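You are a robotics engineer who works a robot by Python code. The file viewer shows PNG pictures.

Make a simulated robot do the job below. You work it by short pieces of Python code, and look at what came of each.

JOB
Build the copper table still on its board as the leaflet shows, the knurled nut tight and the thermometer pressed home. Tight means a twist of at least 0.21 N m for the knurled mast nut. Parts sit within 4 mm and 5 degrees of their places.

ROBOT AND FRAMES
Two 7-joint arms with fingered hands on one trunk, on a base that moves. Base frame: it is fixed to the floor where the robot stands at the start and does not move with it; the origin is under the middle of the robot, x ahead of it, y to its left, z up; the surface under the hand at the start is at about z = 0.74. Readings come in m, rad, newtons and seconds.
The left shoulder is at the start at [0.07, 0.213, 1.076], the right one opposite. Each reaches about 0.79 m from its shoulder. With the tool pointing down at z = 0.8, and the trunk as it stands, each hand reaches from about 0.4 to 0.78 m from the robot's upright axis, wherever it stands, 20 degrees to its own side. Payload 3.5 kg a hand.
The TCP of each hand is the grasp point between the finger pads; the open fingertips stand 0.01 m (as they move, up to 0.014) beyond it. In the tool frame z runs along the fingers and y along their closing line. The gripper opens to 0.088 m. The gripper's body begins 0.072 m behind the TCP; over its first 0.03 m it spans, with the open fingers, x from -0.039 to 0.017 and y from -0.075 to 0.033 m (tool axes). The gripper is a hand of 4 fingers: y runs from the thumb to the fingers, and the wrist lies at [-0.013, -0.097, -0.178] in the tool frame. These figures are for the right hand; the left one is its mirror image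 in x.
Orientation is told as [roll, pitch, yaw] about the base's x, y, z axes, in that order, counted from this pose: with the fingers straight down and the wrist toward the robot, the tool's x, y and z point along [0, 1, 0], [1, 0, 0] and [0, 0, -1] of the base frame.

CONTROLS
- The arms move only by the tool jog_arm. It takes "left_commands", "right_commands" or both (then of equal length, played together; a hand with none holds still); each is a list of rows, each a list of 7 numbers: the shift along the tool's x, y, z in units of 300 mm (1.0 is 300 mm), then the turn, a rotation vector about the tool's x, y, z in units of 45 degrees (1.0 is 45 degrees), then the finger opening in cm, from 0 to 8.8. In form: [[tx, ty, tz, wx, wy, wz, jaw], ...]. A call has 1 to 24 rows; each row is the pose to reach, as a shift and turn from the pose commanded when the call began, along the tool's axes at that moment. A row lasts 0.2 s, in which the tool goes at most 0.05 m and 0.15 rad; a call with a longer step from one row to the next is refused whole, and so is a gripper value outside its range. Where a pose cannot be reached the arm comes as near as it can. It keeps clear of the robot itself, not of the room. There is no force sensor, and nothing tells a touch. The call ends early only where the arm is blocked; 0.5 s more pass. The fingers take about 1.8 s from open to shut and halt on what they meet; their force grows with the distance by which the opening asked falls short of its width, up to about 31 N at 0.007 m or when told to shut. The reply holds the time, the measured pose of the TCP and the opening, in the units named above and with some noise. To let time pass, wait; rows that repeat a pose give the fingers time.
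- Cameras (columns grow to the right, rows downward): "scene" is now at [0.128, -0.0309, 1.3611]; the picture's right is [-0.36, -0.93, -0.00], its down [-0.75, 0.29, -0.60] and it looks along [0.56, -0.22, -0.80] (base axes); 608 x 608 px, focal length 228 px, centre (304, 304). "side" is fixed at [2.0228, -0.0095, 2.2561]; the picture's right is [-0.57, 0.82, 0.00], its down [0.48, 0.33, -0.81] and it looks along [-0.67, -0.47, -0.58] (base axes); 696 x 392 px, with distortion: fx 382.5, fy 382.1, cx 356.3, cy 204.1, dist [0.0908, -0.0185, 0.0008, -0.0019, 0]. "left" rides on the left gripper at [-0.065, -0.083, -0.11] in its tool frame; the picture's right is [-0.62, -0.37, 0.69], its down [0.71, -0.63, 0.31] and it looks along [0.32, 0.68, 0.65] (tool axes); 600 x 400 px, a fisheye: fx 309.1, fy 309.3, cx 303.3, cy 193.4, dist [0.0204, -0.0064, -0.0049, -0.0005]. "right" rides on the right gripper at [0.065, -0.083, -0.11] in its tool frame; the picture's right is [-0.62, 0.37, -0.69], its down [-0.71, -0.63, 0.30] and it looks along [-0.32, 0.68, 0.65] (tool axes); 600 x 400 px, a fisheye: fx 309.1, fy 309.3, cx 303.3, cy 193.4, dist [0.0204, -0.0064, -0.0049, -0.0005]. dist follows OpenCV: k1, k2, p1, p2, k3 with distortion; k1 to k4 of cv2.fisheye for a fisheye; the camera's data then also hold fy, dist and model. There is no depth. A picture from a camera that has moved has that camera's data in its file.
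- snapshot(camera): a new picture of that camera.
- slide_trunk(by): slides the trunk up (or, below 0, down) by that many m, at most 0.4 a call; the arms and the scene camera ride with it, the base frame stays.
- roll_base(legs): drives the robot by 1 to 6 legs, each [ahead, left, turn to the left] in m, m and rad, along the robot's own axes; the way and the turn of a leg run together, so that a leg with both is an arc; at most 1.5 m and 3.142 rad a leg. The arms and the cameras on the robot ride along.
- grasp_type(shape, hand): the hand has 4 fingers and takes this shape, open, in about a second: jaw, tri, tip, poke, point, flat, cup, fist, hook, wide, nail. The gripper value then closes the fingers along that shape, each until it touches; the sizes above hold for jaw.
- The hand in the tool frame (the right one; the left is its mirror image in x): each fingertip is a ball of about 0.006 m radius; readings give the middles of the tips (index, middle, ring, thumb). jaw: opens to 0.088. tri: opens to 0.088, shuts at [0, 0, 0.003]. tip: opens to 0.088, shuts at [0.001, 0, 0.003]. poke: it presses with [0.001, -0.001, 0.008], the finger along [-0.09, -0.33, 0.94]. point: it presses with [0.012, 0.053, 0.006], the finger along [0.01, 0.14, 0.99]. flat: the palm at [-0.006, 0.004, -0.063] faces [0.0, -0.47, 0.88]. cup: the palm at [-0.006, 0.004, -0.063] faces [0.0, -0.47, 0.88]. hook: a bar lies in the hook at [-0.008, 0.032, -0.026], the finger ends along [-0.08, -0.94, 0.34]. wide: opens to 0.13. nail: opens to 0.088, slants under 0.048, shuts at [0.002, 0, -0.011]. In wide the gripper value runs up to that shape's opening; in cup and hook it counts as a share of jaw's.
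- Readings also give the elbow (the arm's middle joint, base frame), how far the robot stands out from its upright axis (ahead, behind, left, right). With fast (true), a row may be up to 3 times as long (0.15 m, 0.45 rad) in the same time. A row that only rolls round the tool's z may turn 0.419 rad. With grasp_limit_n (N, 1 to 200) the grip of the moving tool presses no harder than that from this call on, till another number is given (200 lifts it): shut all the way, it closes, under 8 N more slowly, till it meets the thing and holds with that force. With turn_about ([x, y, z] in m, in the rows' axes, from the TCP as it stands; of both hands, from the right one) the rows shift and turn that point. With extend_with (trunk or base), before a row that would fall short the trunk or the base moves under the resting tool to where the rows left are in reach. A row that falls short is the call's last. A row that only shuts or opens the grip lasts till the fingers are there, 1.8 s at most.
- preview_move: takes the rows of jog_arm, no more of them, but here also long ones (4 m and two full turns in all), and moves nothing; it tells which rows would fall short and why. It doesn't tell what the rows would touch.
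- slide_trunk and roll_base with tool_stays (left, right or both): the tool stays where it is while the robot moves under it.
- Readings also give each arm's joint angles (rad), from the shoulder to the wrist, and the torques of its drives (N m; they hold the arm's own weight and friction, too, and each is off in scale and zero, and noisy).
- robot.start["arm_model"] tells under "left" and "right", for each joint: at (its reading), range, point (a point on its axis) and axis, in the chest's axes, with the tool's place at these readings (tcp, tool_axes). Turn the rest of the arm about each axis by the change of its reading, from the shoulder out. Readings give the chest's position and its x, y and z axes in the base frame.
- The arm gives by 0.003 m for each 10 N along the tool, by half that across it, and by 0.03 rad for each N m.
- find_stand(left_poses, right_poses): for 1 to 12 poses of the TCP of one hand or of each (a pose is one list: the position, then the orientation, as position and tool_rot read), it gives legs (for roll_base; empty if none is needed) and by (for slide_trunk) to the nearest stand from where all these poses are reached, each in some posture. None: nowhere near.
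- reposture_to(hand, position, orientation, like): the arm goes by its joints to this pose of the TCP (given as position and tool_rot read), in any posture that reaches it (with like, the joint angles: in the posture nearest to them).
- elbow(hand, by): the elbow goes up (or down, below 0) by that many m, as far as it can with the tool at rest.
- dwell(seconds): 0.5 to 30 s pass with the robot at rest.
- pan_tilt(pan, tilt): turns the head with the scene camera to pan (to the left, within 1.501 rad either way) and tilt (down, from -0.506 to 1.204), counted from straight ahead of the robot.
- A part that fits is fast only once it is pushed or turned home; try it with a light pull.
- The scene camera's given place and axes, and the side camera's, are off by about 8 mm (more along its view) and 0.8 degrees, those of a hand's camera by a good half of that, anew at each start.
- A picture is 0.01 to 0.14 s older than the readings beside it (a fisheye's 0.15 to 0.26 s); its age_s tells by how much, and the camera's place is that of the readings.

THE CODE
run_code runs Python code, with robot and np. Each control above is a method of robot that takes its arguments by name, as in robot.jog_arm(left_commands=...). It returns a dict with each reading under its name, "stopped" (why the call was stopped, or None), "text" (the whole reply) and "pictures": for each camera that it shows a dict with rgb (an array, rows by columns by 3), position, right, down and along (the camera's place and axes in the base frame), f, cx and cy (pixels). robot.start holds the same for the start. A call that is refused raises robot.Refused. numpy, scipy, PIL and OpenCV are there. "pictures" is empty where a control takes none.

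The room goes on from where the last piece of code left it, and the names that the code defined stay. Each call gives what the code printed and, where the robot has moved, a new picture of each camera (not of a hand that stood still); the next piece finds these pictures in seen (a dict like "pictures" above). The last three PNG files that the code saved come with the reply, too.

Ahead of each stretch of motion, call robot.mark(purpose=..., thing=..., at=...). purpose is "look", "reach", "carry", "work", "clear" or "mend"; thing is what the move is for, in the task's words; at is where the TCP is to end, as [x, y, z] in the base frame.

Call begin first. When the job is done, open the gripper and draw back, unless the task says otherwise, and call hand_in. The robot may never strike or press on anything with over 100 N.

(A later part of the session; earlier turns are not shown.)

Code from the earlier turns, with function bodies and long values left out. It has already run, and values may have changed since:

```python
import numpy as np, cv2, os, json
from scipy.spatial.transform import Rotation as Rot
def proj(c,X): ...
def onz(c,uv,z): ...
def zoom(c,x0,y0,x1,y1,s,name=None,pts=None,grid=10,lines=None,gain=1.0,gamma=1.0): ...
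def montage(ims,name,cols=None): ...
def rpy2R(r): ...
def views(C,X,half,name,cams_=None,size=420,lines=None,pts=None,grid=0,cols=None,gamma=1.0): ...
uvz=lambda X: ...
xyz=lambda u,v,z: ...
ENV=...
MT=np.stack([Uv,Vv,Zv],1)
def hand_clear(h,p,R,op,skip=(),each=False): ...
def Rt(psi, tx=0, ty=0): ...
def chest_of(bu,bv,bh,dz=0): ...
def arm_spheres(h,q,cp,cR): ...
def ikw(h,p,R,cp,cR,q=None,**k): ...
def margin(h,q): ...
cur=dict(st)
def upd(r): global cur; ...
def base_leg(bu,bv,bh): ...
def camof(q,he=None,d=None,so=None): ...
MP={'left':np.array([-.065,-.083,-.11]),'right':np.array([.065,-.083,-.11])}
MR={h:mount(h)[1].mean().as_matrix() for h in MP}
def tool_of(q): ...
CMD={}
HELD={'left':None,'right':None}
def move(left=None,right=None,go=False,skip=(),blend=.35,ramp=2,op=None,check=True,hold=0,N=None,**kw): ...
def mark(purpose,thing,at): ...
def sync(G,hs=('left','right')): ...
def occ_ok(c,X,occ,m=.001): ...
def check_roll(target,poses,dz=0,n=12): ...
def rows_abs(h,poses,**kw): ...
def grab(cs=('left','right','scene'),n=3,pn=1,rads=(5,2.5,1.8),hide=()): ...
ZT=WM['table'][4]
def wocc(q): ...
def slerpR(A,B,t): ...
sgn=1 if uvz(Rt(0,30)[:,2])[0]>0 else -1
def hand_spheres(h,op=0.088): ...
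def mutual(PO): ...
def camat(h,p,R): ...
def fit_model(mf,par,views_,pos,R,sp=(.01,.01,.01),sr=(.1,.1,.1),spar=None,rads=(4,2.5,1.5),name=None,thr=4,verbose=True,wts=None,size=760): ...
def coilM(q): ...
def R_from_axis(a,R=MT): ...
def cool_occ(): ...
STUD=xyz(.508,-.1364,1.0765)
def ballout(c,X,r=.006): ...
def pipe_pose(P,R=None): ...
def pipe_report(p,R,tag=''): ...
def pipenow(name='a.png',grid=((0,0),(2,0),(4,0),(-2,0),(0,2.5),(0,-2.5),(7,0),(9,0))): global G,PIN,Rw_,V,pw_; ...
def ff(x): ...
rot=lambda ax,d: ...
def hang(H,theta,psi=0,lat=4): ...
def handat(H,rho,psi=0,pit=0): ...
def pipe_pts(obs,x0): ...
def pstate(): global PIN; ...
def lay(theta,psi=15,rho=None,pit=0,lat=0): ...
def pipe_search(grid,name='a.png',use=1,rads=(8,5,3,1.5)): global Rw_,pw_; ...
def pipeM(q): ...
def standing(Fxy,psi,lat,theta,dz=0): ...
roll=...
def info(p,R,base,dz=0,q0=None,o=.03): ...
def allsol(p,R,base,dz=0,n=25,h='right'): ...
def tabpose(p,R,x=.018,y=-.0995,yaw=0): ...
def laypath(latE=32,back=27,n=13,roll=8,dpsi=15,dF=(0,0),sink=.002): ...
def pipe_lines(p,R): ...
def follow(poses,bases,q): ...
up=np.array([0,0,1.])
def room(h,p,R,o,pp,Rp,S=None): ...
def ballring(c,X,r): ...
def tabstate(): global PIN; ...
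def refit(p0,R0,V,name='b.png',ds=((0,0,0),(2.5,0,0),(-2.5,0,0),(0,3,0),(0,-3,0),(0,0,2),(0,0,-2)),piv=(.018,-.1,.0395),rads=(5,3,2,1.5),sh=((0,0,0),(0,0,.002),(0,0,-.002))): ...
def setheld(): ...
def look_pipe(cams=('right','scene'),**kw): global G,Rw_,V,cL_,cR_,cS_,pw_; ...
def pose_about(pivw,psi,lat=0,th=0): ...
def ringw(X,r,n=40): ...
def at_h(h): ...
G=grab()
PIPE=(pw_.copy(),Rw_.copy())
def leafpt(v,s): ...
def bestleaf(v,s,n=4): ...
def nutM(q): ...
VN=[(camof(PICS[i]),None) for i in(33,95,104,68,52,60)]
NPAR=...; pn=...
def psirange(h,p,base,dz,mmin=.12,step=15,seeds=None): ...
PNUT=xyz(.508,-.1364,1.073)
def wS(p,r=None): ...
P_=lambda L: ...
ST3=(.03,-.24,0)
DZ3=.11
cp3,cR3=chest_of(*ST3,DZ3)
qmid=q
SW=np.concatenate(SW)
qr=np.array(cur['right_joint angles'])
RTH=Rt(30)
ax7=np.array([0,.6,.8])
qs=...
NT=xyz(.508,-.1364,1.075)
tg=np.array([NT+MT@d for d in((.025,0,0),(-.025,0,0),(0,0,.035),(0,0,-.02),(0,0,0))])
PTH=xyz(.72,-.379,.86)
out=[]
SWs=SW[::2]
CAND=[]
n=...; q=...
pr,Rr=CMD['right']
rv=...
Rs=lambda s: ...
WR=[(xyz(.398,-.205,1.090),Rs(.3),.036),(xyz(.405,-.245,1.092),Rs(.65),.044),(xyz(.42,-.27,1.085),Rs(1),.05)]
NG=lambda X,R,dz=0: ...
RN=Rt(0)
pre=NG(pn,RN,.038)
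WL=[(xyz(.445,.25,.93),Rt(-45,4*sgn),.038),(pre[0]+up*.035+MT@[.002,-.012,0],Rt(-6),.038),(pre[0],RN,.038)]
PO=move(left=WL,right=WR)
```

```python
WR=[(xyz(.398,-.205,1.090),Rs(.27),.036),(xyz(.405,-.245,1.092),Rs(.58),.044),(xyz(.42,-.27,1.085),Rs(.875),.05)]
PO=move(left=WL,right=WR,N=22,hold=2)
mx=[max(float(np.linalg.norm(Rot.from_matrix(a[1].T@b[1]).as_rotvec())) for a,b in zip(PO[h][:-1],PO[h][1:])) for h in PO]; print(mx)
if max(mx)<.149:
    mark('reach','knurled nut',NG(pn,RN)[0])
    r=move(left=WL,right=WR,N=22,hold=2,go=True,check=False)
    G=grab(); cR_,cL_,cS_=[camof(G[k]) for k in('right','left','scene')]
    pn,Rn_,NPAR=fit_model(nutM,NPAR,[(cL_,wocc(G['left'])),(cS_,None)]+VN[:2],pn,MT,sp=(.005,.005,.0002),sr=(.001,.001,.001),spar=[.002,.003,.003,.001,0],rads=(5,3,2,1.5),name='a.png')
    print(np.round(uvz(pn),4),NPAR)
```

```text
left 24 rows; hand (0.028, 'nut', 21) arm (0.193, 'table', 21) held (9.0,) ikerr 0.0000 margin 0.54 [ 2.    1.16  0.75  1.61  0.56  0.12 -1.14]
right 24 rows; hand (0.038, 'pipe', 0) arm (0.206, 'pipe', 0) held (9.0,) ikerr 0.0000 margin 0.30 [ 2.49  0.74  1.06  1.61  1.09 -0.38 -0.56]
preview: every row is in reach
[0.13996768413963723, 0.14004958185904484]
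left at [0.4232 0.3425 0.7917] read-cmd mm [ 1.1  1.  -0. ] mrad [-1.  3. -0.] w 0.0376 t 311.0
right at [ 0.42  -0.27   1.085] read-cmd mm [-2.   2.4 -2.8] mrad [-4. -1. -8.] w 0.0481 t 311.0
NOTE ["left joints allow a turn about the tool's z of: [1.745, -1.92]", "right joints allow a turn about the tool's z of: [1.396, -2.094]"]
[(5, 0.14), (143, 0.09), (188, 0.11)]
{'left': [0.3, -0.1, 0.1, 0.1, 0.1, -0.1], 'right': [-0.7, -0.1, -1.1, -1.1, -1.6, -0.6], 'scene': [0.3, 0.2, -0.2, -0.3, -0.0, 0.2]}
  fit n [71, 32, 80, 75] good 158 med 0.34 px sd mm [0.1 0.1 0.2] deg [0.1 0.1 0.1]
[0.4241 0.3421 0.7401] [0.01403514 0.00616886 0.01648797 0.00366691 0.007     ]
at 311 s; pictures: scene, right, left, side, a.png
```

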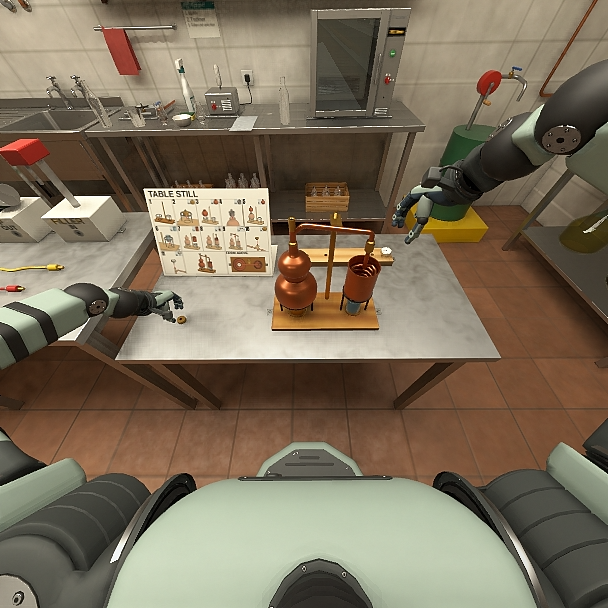

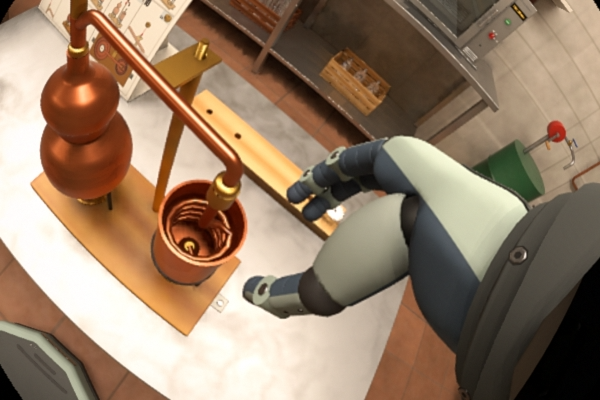

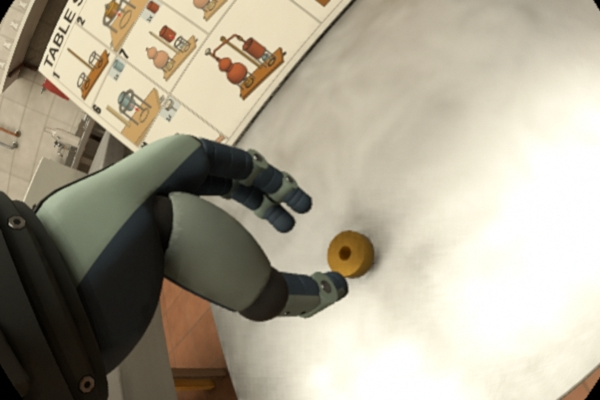

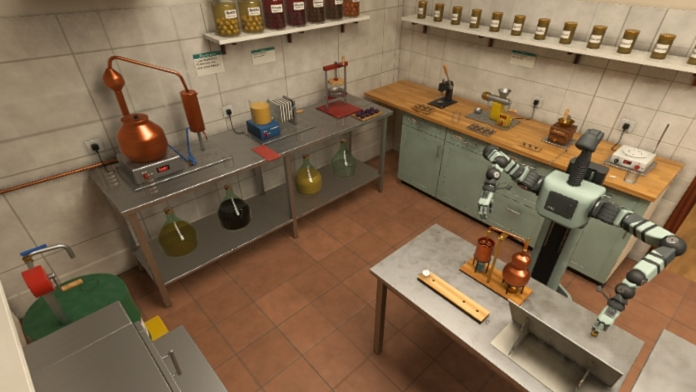

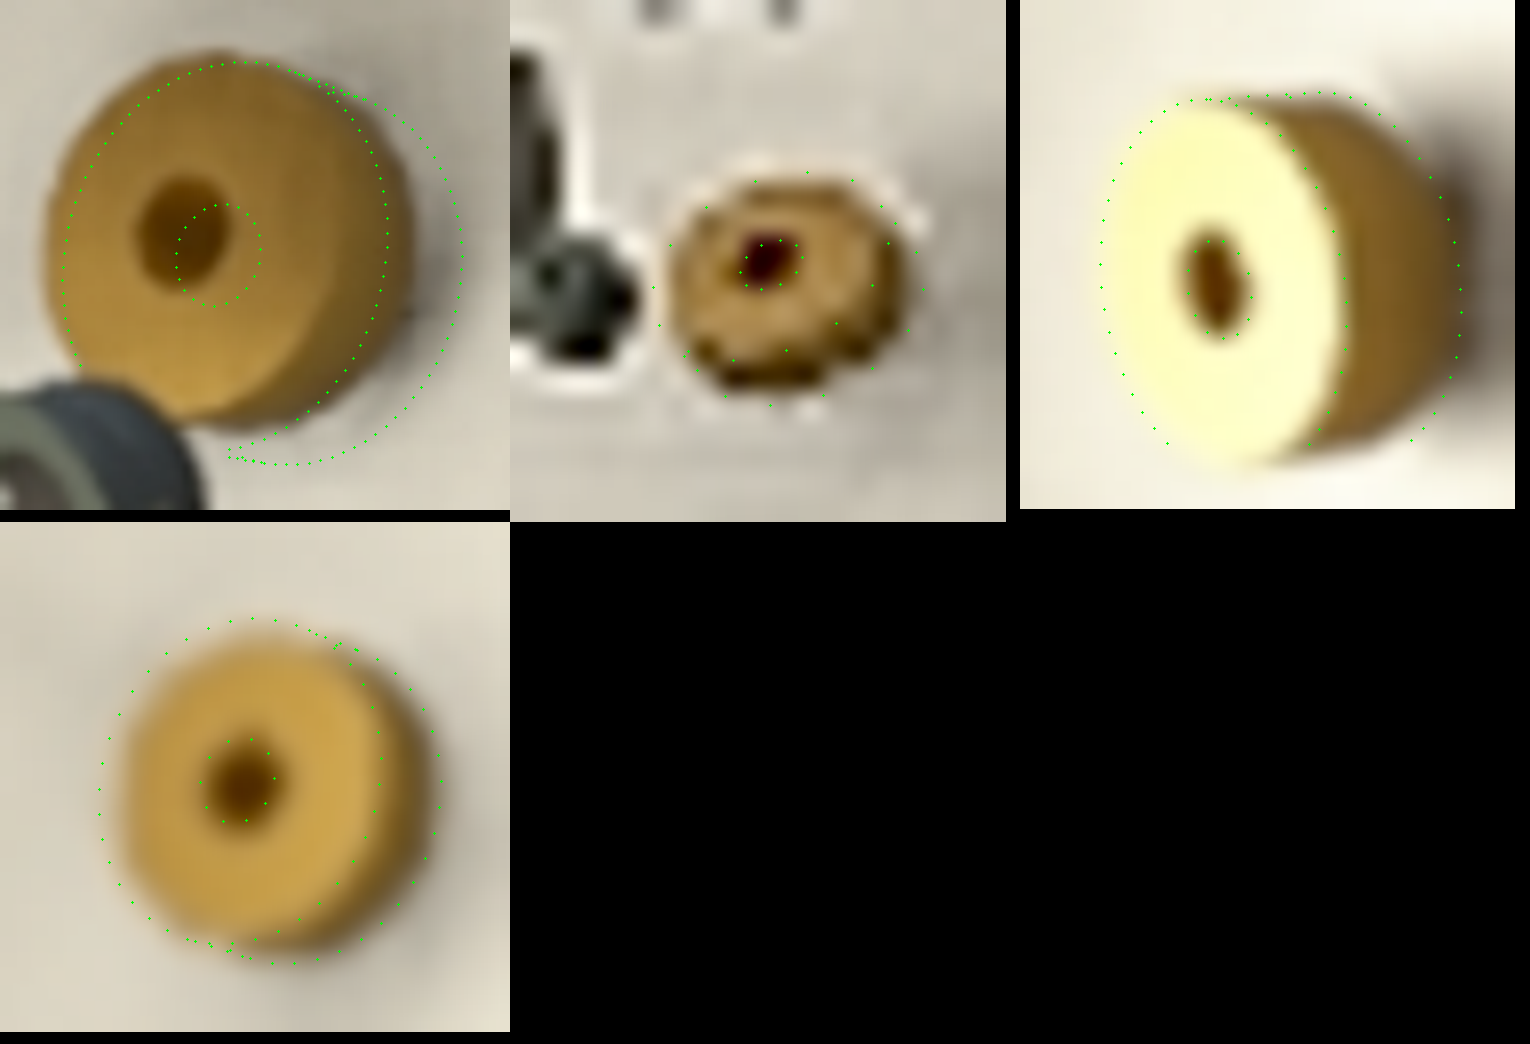

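```python
Xh=onz(cL_,[(344.7,253.3)],ZT+.016); Xh=np.ravel(Xh); print(np.round(uvz(Xh),4))
pn2,_,NP2=fit_model(nutM,[.013,.006,.016,.004,.007],[(cL_,wocc(G['left']))],np.r_[Xh[:2],ZT],MT,sp=(.005,.005,.0001),sr=(.001,.001,.001),spar=[.002,.003,0,.001,0],rads=(3,2,1.5),name='a.png')
print(np.round(uvz(pn2),4),NP2)
pt,Rt_=tool_of(G['left']); print('tool',np.round(uvz(pt),4),'nut in tool',np.round(Rt_.T@(pn2+[0,0,.011]-pt)*1000,1))
T_=np.array(cur['left_fingertips'])[[0,1,3]]; print(T_)
zoom(cS_,155,285,200,332,20,'b.png',grid=0,gamma=.8,lines=[ballring(cS_,pt+Rt_@t,r_) for t,r_ in zip(T_,(.0053,.0053,.0063))]+[proj(cS_,ringw(pn2+[0,0,.016],r_)) for r_ in(.013,.004)])
```

```text
[0.4275 0.3438 0.7561]
  fit n [132] good 119 med 0.18 px sd mm [0.1 0.1 0.1] deg [0.1 0.1 0.1]
[0.4278 0.3436 0.7401] [0.01335981 0.0054961  0.016      0.00408714 0.007     ]
tool [0.4239 0.3432 0.7906] nut in tool [ 0.5  4.  39.5]
[[-0.0073  0.0243  0.0032]
 [ 0.0082  0.0248  0.0029]
 [-0.0006 -0.0253  0.0021]]
at 311 s; pictures: a.png, b.png
```

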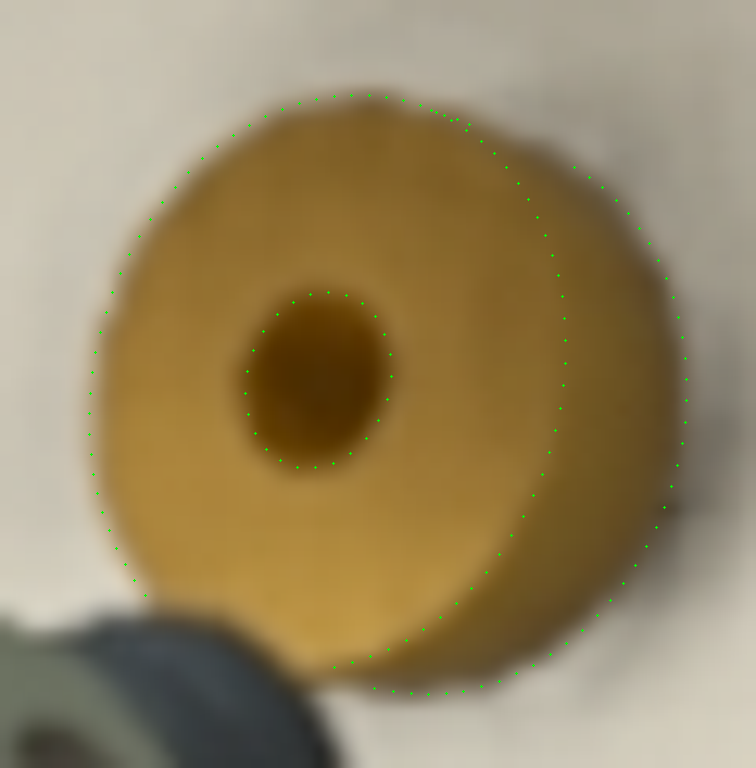

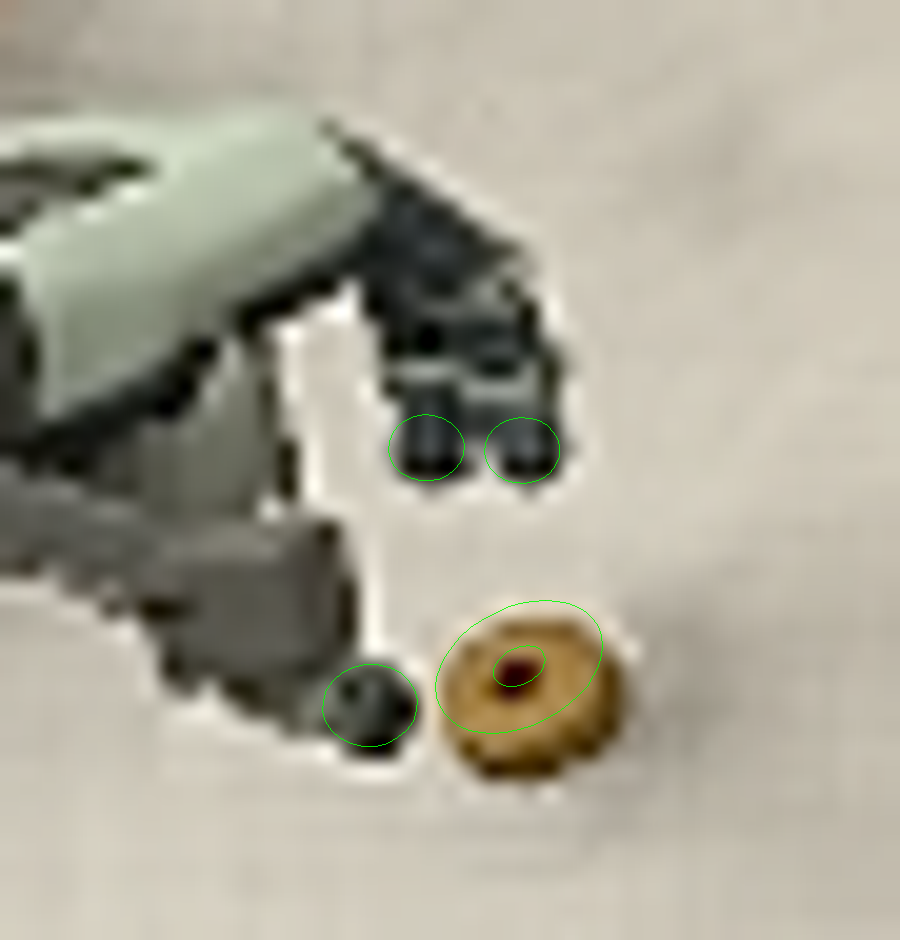

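```python
sync(G,('left',)); NPAR=np.array([.0133,.0055,.016,.004,.007]); pn=pn2-MT[:,0]*.0004
gp,_=NG(pn,RN,.0002)
PO=[(gp+up*z+(CMD['left'][0]-gp-up*(CMD['left'][0]-gp)[2])*k,RN,o) for z,k,o in((.032,.6,.038),(.021,.15,.038),(.010,0,.038),(.003,0,.038),(0,0,.036))]
mark('reach','knurled nut',gp)
r=rows_abs('left',PO+[(gp,RN,0.)]*2,grasp_limit_n=12)
print(cur['left_fingertips'],cur['left_gripper_width'])
G=grab(('left','scene')); cL_,cS_=[camof(G[k]) for k in('left','scene')]
pt,Rt_=tool_of(G['left']); T_=np.array(cur['left_fingertips'])[[0,1,3]]
zoom(cL_,250,170,380,300,8,'a.png',grid=10,gamma=.7,lines=[ballring(cL_,pt+Rt_@t,r_) for t,r_ in zip(T_,(.0053,.0053,.0063))]+[proj(cL_,ringw(pn+[0,0,.016],r_)) for r_ in(.0133,.004)])
zoom(cS_,160,295,205,340,20,'b.png',grid=0,gamma=.8,lines=[ballring(cS_,pt+Rt_@t,r_) for t,r_ in zip(T_,(.0053,.0053,.0063))])
```

```text
sync left [ 0.7  0.6 -1.1] [-1.  3.  2.]
left at [0.4264 0.3436 0.7539] read-cmd [-0.  -0.5  0.1] [-1. -6. -1.] w 0.0196 tq [10.72, -3.64, 4.9, -1.59, -0.64, -0.09, 0.12] t 314.2
[[-0.0083, 0.0145, 0.0032], [0.0074, 0.0152, 0.0025], [0.021, -0.0064, -0.0517], [-0.0007, -0.0166, 0.002]] 0.0196
[(2, 0.23), (188, 0.11)]
{'left': [0.4, -0.0, 0.2, 0.1, 0.1, -0.1], 'scene': [0.3, 0.2, -0.2, -0.2, -0.0, 0.3]}
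at 314 s; pictures: scene, left, side, a.png, b.png
```

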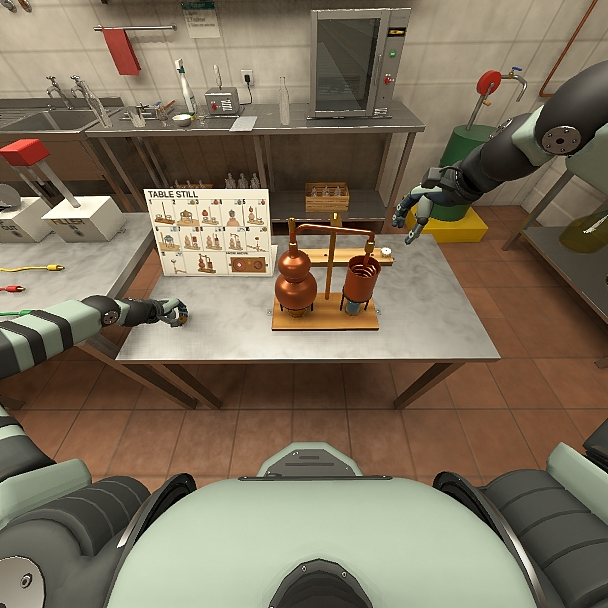

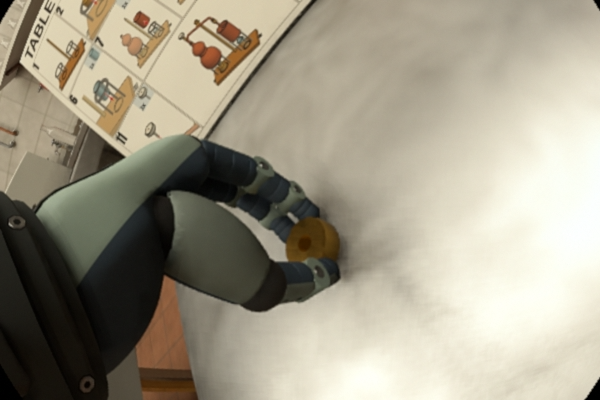

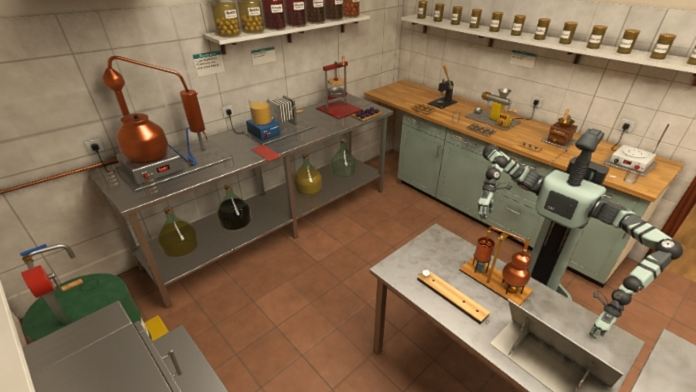

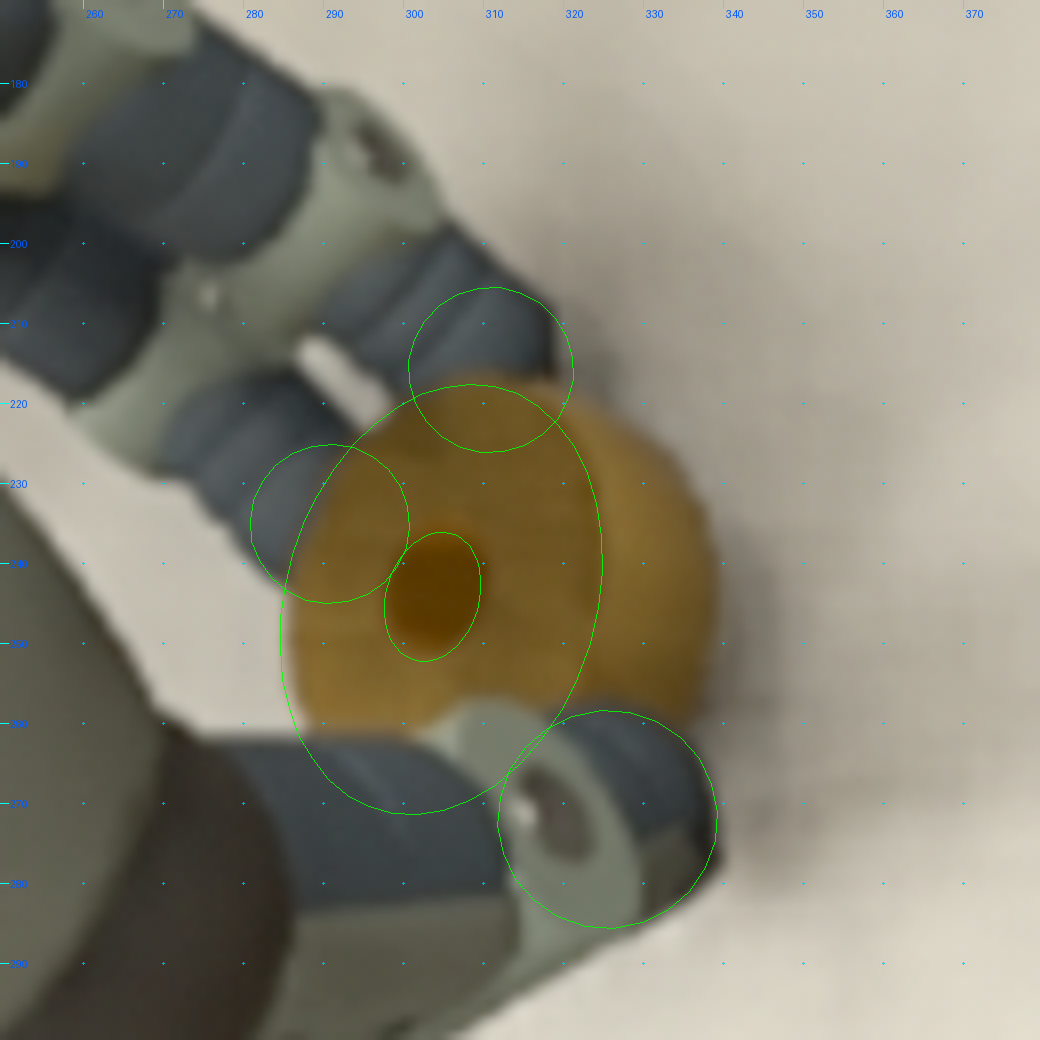

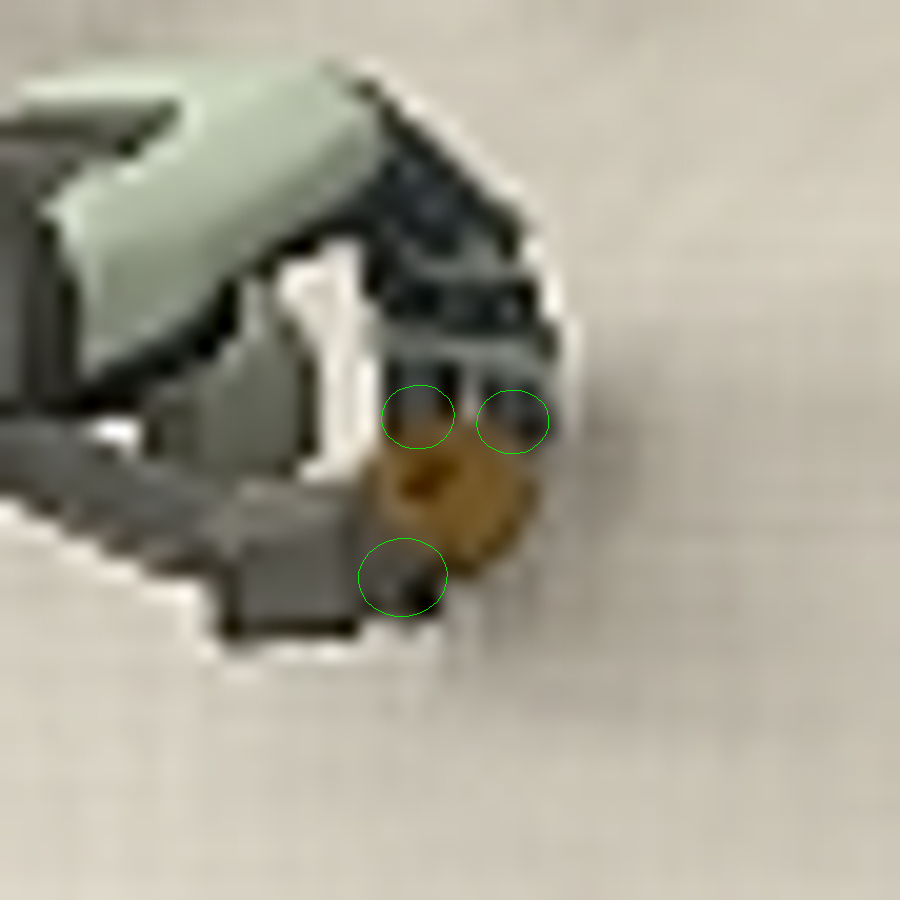

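```python
def nutfit(V,p,R,name='a.png',spar=None,sr=.15,starts=((0,0),(8,0),(-8,0),(0,8),(0,-8),(15,0),(-15,0)),rads=(3,2,1.5),sp=.003):
    res_=[]; piv=np.array([0,0,.016])
    for a,b in starts:
        R1=R@Rot.from_rotvec(np.radians([a,b,0])).as_matrix()
        o=fit_model(nutM,NPAR,V,p+R@piv-R1@piv,R1,sp=(sp,sp,sp),sr=(sr,sr,.001),spar=spar,rads=rads,verbose=False); res_.append((fit_model.score,o))
    res_.sort(key=lambda x:-x[0])
    for s,o in res_[:4]: print(s,np.round(uvz(o[0]+o[1]@piv),4),np.round(uvz(o[1][:,2]),3),np.round(o[2],4))
    return fit_model(nutM,res_[0][1][2],V,*res_[0][1][:2],sp=(sp,sp,sp),sr=(sr,sr,.001),spar=spar,rads=(1.5,),name=name)
def thumbocc(q,h='left'):
    pt,Rt_=tool_of(q); S=hand_spheres(h,q['rd'][h+'_gripper_width']+.003); T=np.array(q['rd'][h+'_fingertips'])
    S=np.r_[S[33:],[np.r_[T[3],.0066]]]; return np.c_[pt+S[:,:3]@Rt_.T,S[:,3]]
p_,R_,_=nutfit([(cL_,thumbocc(G['left']))],pn,MT)
print('top in tool',np.round(Rt_.T@(p_+R_@[0,0,.016]-pt)*1000,1),'axis',np.round(Rt_.T@R_[:,2],3))
for t in T_:
    L=R_.T@(pt+Rt_@t-p_); print('tip r,z',np.round([np.hypot(*L[:2])*1000,L[2]*1000],1))
zoom(cL_,275,205,350,290,14,'b.png',grid=0,gamma=.6,gain=1.4)
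```

```text
102 [0.4269 0.3426 0.7569] [0.021 0.014 1.   ] [0.0133 0.0055 0.016  0.004  0.007 ]
101 [0.427  0.3426 0.7568] [0.019 0.014 1.   ] [0.0133 0.0055 0.016  0.004  0.007 ]
101 [0.427  0.3426 0.7568] [0.019 0.013 1.   ] [0.0133 0.0055 0.016  0.004  0.007 ]
101 [0.4269 0.3426 0.7568] [0.019 0.015 1.   ] [0.0133 0.0055 0.016  0.004  0.007 ]
  fit n [118] good 102 med 0.17 px sd mm [0.5 0.2 0.4] deg [0.4 0.5 0.1]
top in tool [-0.8  0.4 -2.9] axis [ 0.015  0.024 -1.   ]
tip r,z [16.1 10.1]
tip r,z [17.  11.1]
tip r,z [16.9 10.7]
at 314 s; pictures: a.png, b.png
```

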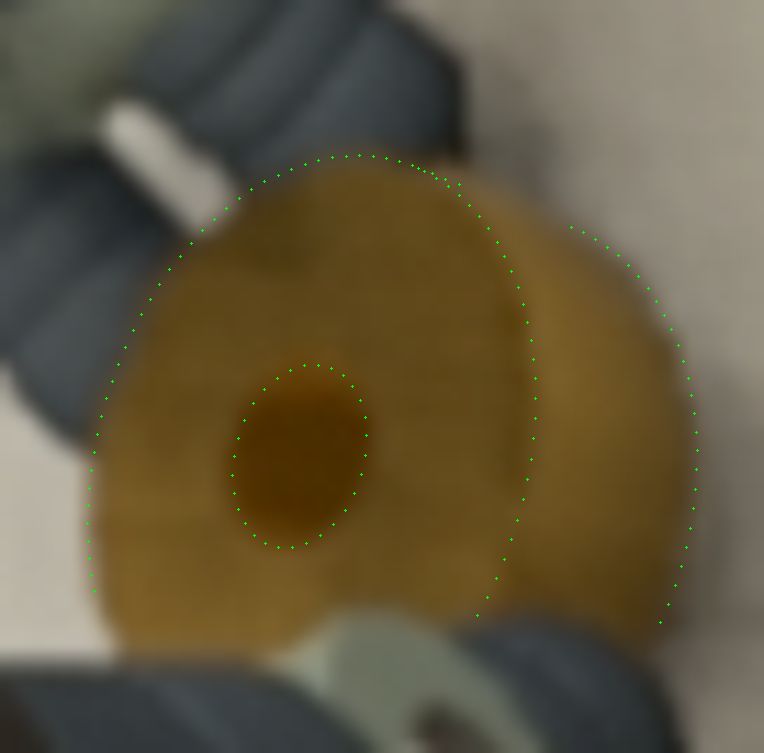

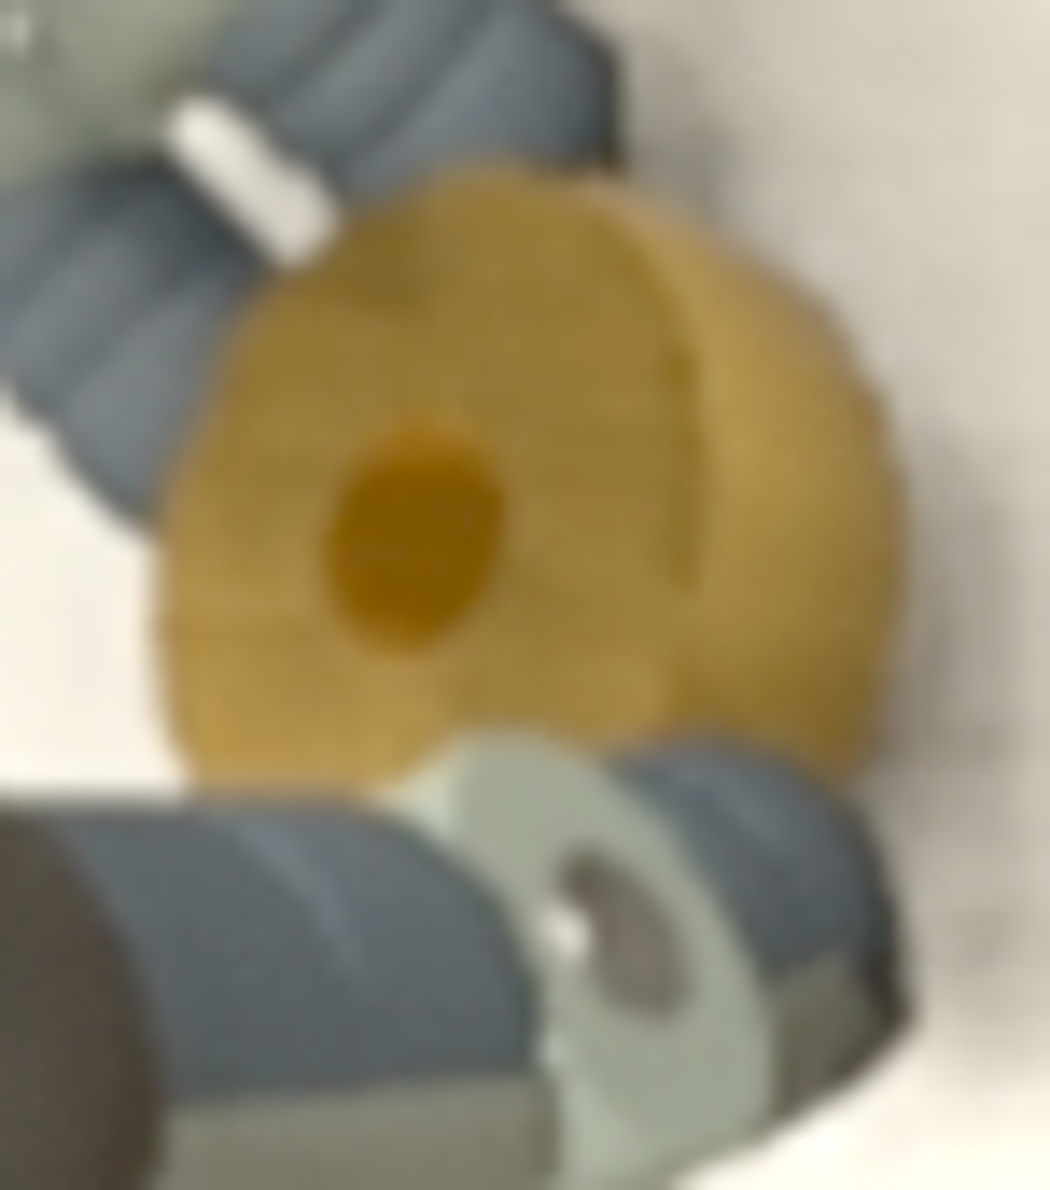

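```python
sync(G,('left',)); NIN=(Rt_.T@(p_-pt),Rt_.T@R_); ENV.pop('nut',None)
NS=np.array([[x,y,z,.004] for z in(.0095,.012) for t in np.linspace(0,2*np.pi,12,endpoint=False) for x,y in[(.0095*np.cos(t),.0095*np.sin(t))]]+[[0,0,.005,.005]])
HELD['left']=np.c_[NIN[0]+NS[:,:3]@NIN[1].T,NS[:,3]]
p0,R0_=CMD['left']; UL=(xyz(.368,.085,1.05),Rt(35))
WL=[(p0+up*.05,R0_,0.,.5),(xyz(.39,.20,.98),Rt(22),0.),(UL[0],UL[1],0.)]
PO=move(left=WL,N=14)
check_roll(ST3,{'left':UL,'right':CMD['right']},dz=DZ3); print(base_leg(*ST3))
print(np.round([np.linalg.norm(b[0]-a[0])*1000 for a,b in zip(PO['left'][:-1],PO['left'][1:])]))
```

```text
sync left [ 0.2 -0.2  0. ] [ 1. -4.  2.]
left 14 rows; hand (0.008, 'table', 0) arm (0.158, 'table', 0) held (0.004, 'table', 0) ikerr 0.0000 margin 0.14 [ 2.68  0.22  0.87  1.87  1.26 -0.34  0.4 ]
preview: every row is in reach
left roll min [(0.058, 'pipe', 'held', np.float64(0.64)), (0.059, 'pipe', 'held', np.float64(0.73))] ends at [ 0.516 -0.084  1.16 ] ik 0.0
right roll min [(0.138, 'pipe', 'hand', np.float64(0.0)), (0.142, 'pipe', 'hand', np.float64(0.09))] ends at [ 0.567 -0.439  1.195] ik 0.0
[0.14762923973501849, -0.16896196523128248, -0.0007128639793478886]
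[ 9. 14. 21. 40. 47. 47. 47. 47. 47. 40. 29. 17.  6.]
at 314 s; pictures: scene, side
```

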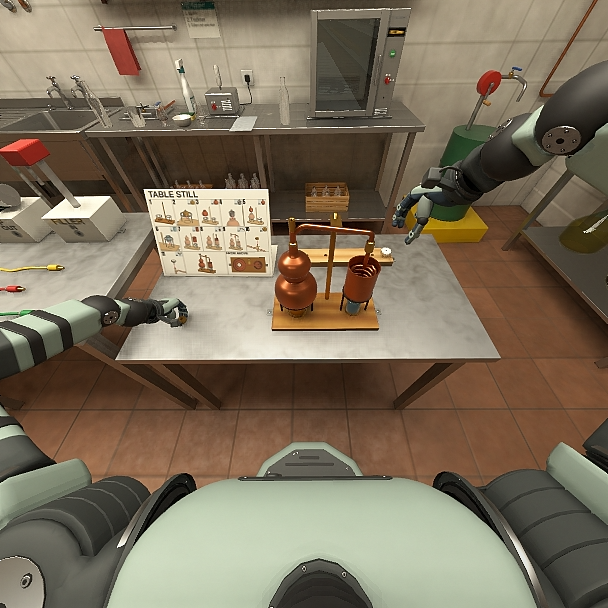

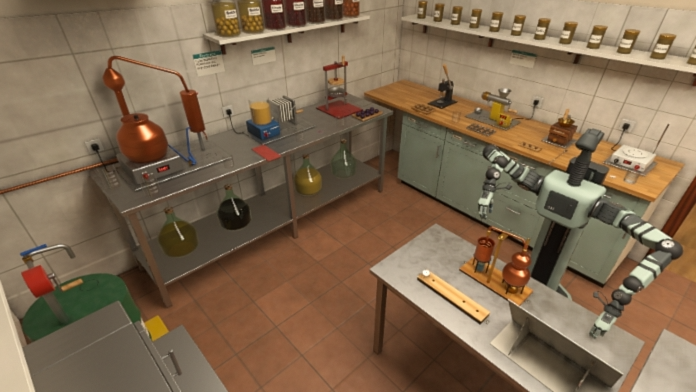

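```python
print('leg foot',np.round(uvz(np.ravel(onz(cS_,[(397,408)],0))),3))
UL=(xyz(.368,.075,1.045),Rt(25))
WL=[(p0+up*.05,R0_,0.,.5),(xyz(.39,.20,.98),Rt(16),0.),(UL[0],UL[1],0.)]
mark('carry','knurled nut',xyz(.508,-.1364,1.085))
r=move(left=WL,N=15,go=True)
print(cur['left_fingertips'],cur['left_gripper_width'])
if abs(cur['left_gripper_width']-.0196)<.003:
    r=upd(robot.slide_trunk(by=DZ3))
    for h in CMD: CMD[h]=(np.array(r[h+'_position']),rpy2R(r[h+'_tool_rot']))
    print(r['t'],cur['chest position'],{h:np.round(uvz(CMD[h][0]),3).tolist() for h in CMD})
    check_roll(ST3,dict(CMD))
```

```text
leg foot [ 0.323 -0.568  0.   ]
left 15 rows; hand (0.007, 'table', 0) arm (0.158, 'table', 0) held (0.003, 'table', 0) ikerr 0.0000 margin 0.17 [ 2.64  0.3   0.95  1.92  1.25 -0.25  0.27]
left at [0.368 0.075 1.045] read-cmd mm [-0.5 -2.   1.1] mrad [-0.  3. -9.] w 0.0196 t 318.3
NOTE ["left joints allow a turn about the tool's z of: [4.538, -0.873]"]
[[-0.0083, 0.0145, 0.0032], [0.0074, 0.0152, 0.0025], [0.0215, -0.0035, -0.0546], [-0.0007, -0.0171, 0.0022]] 0.0196
320.2 [-0.1268, -0.0474, 1.1884] {'left': [0.369, 0.073, 1.155], 'right': [0.419, -0.269, 1.193]}
left roll min [(0.052, 'pipe', 'held', np.float64(0.64)), (0.054, 'pipe', 'held', np.float64(0.55))] ends at [ 0.517 -0.096  1.155] ik 0.0
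right roll min [(0.136, 'pipe', 'hand', np.float64(0.0)), (0.14, 'pipe', 'hand', np.float64(0.09))] ends at [ 0.566 -0.438  1.193] ik 0.0
at 320 s; pictures: scene, right, left, side
```

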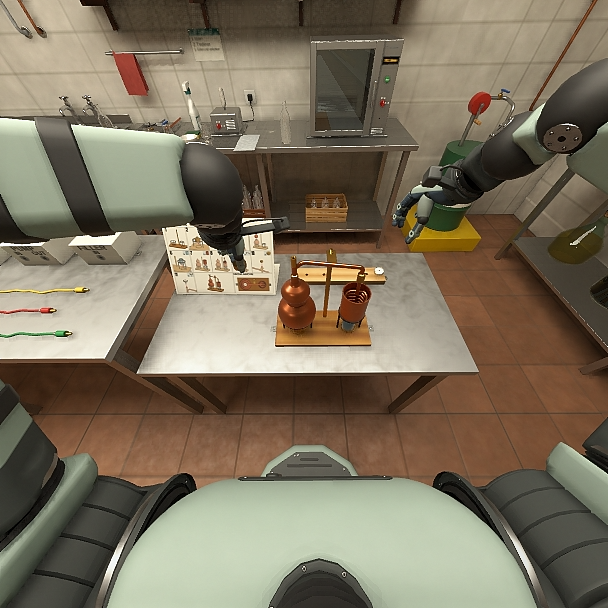

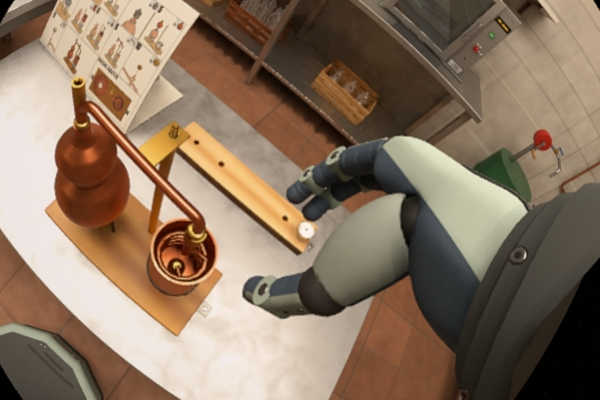

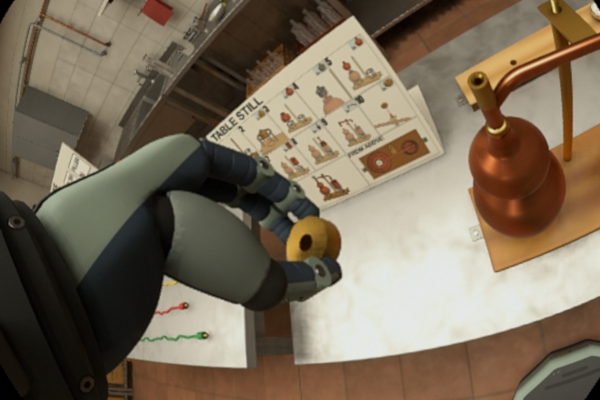

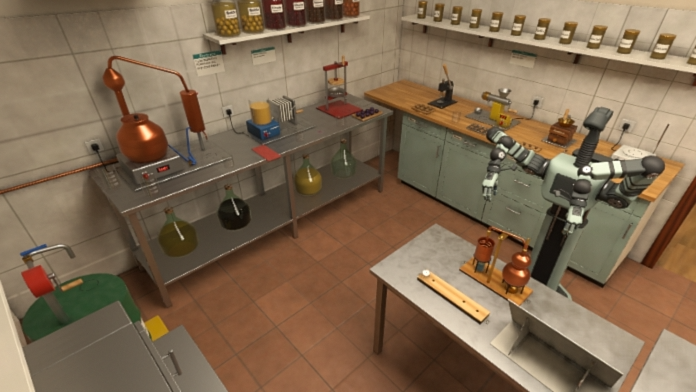

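```python
r=roll(ST3)
G=grab(pn=3,rads=(8,5,2.5,1.8)); cR_,cL_,cS_=[camof(G[k]) for k in('right','left','scene')]
sync(G)
def look_nut(cams=('left',),p=None,R=None,**kw):
    global NIN,pN,RNw
    pt,Rt_=tool_of(G['left']); Vn=[(camof(G[k]),thumbocc(G['left']) if k=='left' else fingerocc()) for k in cams]
    pN,RNw,_=nutfit(Vn,pt+Rt_@NIN[0] if p is None else p,Rt_@NIN[1] if R is None else R,**kw); NIN=(Rt_.T@(pN-pt),Rt_.T@RNw)
    print('nut base',np.round(uvz(pN),4),'vs stud',np.round(uvz(pN-STUD)*1000,1),'axis',np.round(uvz(RNw[:,2]),3),'| top in tool',np.round((NIN[0]+NIN[1]@[0,0,.016])*1000,1),np.round(NIN[1][:,2],3))
def fingerocc():
    pt,Rt_=tool_of(G['left']); S=hand_spheres('left',G['left']['rd']['left_gripper_width']+.003); return np.c_[pt+S[:,:3]@Rt_.T,S[:,3]]
look_nut(starts=((0,0),(3,0),(-3,0),(0,3),(0,-3)))
def nut_pose(z,psi,xy=None):
    R=Rt(psi); X=np.r_[(STUD if xy is None else xy)[:2],z]; return X-R@NIN[0],R
HN=nut_pose(1.0765+.007,40); VR=(xyz(.573,-.24,1.046),Rt(90,20*sgn))
WL=[(HN[0]+up*.03+MT@[.002,.008,0],Rt(36),0.),(HN[0],HN[1],0.,.5)]
p0,R0_=CMD['right']; WR=[(xyz(.585,-.37,1.11),slerpR(R0_,VR[1],.55),.05),(VR[0],VR[1],.05)]
PO=move(left=WL,right=WR)
```

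```text
base [ 0.0321 -0.2443  1.1882] -0.37 [-0.0213, -0.2429, -0.207] t 322.5 {'left': [0.515, -0.101, 1.156], 'right': [0.564, -0.446, 1.193]}
[]
[(194, 0.06), (166, 0.1), (206, 0.1)]
{'left': [-0.1, -0.5, -0.1, -0.2, 1.0, 0.1], 'right': [1.4, -0.3, 0.5, -0.1, -1.1, -0.4], 'scene': [0.3, -0.2, 0.3, -0.0, -0.1, 0.5]}
sync left [ 1.4 -0.7 -1.6] [-0.  2.  2.]
sync right [ 2.7 -0.5 -0.3] [1. 3. 1.]
99 [ 0.5169 -0.1022  1.1571] [0.017 0.02  1.   ] [0.0133 0.0055 0.016  0.004  0.007 ]
99 [ 0.5169 -0.1022  1.1571] [0.017 0.019 1.   ] [0.0133 0.0055 0.016  0.004  0.007 ]
99 [ 0.5169 -0.1022  1.1572] [0.017 0.02  1.   ] [0.0133 0.0055 0.016  0.004  0.007 ]
99 [ 0.5169 -0.1023  1.1572] [0.018 0.02  1.   ] [0.0133 0.0055 0.016  0.004  0.007 ]
  fit n [119] good 99 med 0.22 px sd mm [0.4 0.3 0.5] deg [0.5 0.6 0.1]
nut base [ 0.5167 -0.1025  1.1411] vs stud [ 8.7 33.9 64.6] axis [0.016 0.02  1.   ] | top in tool [-0.9  0.7 -2.5] [ 0.014  0.022 -1.   ]
left 14 rows; hand (0.012, 'mast', 13) arm (0.179, 'pipe', 13) held (0.007, 'mast', 13) ikerr 0.0000 margin 0.23 [ 2.57  0.04  0.88  1.9   1.22 -0.32  0.7 ]
right 14 rows; hand (0.071, 'pipe', 13) arm (0.209, 'pipe', 13) held (9.0,) ikerr 0.0000 margin 0.31 [ 1.85  0.48  1.15  1.37  0.28 -0.75 -1.69]
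preview: every row is in reach
at 323 s; pictures: scene, right, left, side, a.png
```

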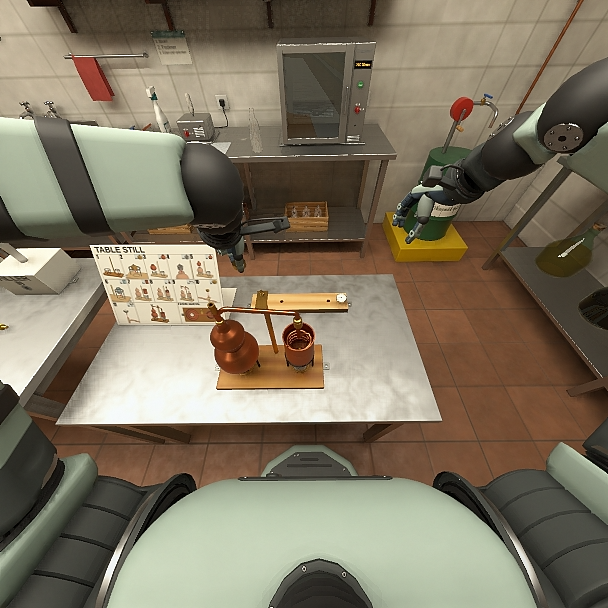

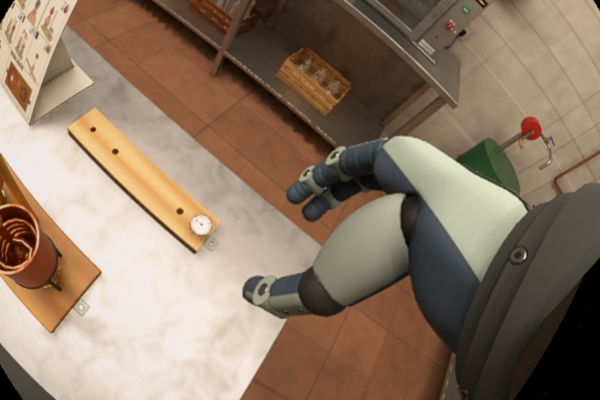

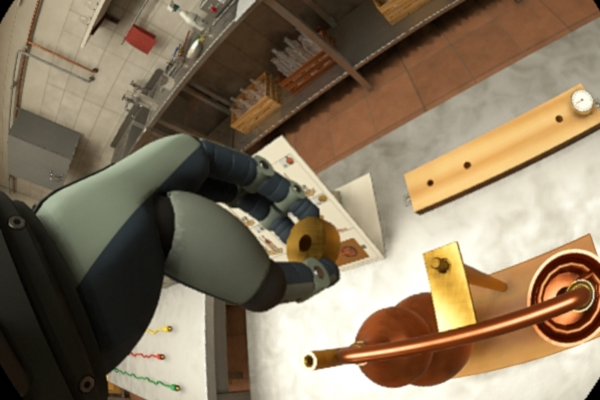

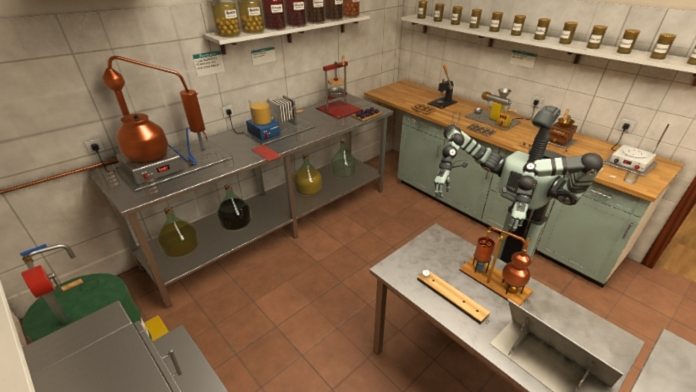

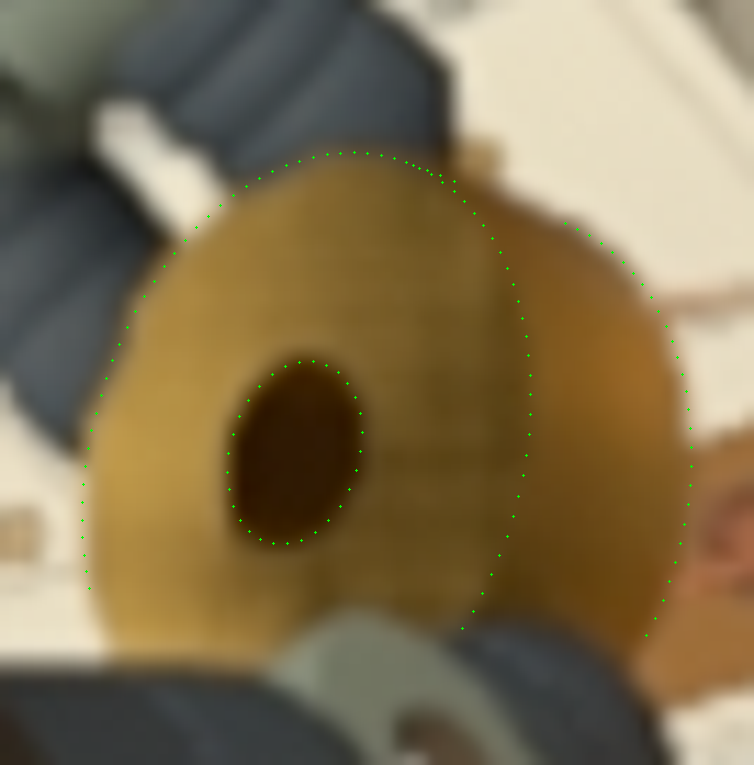

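```python
print(mutual(PO).min())
r=move(left=WL,right=WR,go=True,hold=2,check=False)
G=grab(); cR_,cL_,cS_=[camof(G[k]) for k in('right','left','scene')]
look_nut(cams=('left','right'),starts=((0,0),(3,0),(-3,0),(0,3),(0,-3)))
def nutviews(name='b.png',X=None,half=.028):
    X=STUD+[0,0,.005] if X is None else X
    montage(views([cR_,cL_,cS_],X,half,None,size=520,gamma=.7,lines=[ringw(STUD,.004),ringw(STUD-[0,0,.0148],.005)]),name,3)
nutviews()
```

```text
0.08
left at [ 0.507  -0.1358  1.097 ] read-cmd mm [-2.2  0.9  1.7] mrad [ 3.  5. -4.] w 0.0195 t 326.7
right at [ 0.573 -0.24   1.046] read-cmd mm [-2.1  2.4 -0.8] mrad [-2. -6. -1.] w 0.048 t 326.7
NOTE ["left joints allow a turn about the tool's z of: [4.538, -0.698]", "right joints allow a turn about the tool's z of: [1.571, -1.396]"]
[(174, 0.07), (149, 0.1), (162, 0.09)]
{'left': [1.1, -0.7, -0.2, 0.2, 0.5, 0.4], 'right': [1.4, 1.0, -1.6, 0.0, -2.1, 0.9], 'scene': [-0.2, -0.2, 0.1, -0.1, 0.1, 0.5]}
190 [ 0.5083 -0.1369  1.0997] [ 0.032 -0.038  0.999] [0.0133 0.0055 0.016  0.004  0.007 ]
190 [ 0.5083 -0.1369  1.0997] [ 0.032 -0.038  0.999] [0.0133 0.0055 0.016  0.004  0.007 ]
189 [ 0.5083 -0.1369  1.0997] [ 0.032 -0.037  0.999] [0.0133 0.0055 0.016  0.004  0.007 ]
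189 [ 0.5083 -0.1369  1.0997] [ 0.032 -0.037  0.999] [0.0133 0.0055 0.016  0.004  0.007 ]
  fit n [121, 92] good 189 med 0.16 px sd mm [0.1 0.1 0.1] deg [0.3 0.3 0.1]
nut base [ 0.5078 -0.1363  1.0837] vs stud [-0.2  0.1  7.2] axis [ 0.032 -0.038  0.999] | top in tool [-1.7  0.9 -2.1] [-0.044 -0.001 -0.999]
at 327 s; pictures: scene, right, left, side, a.png, b.png
```

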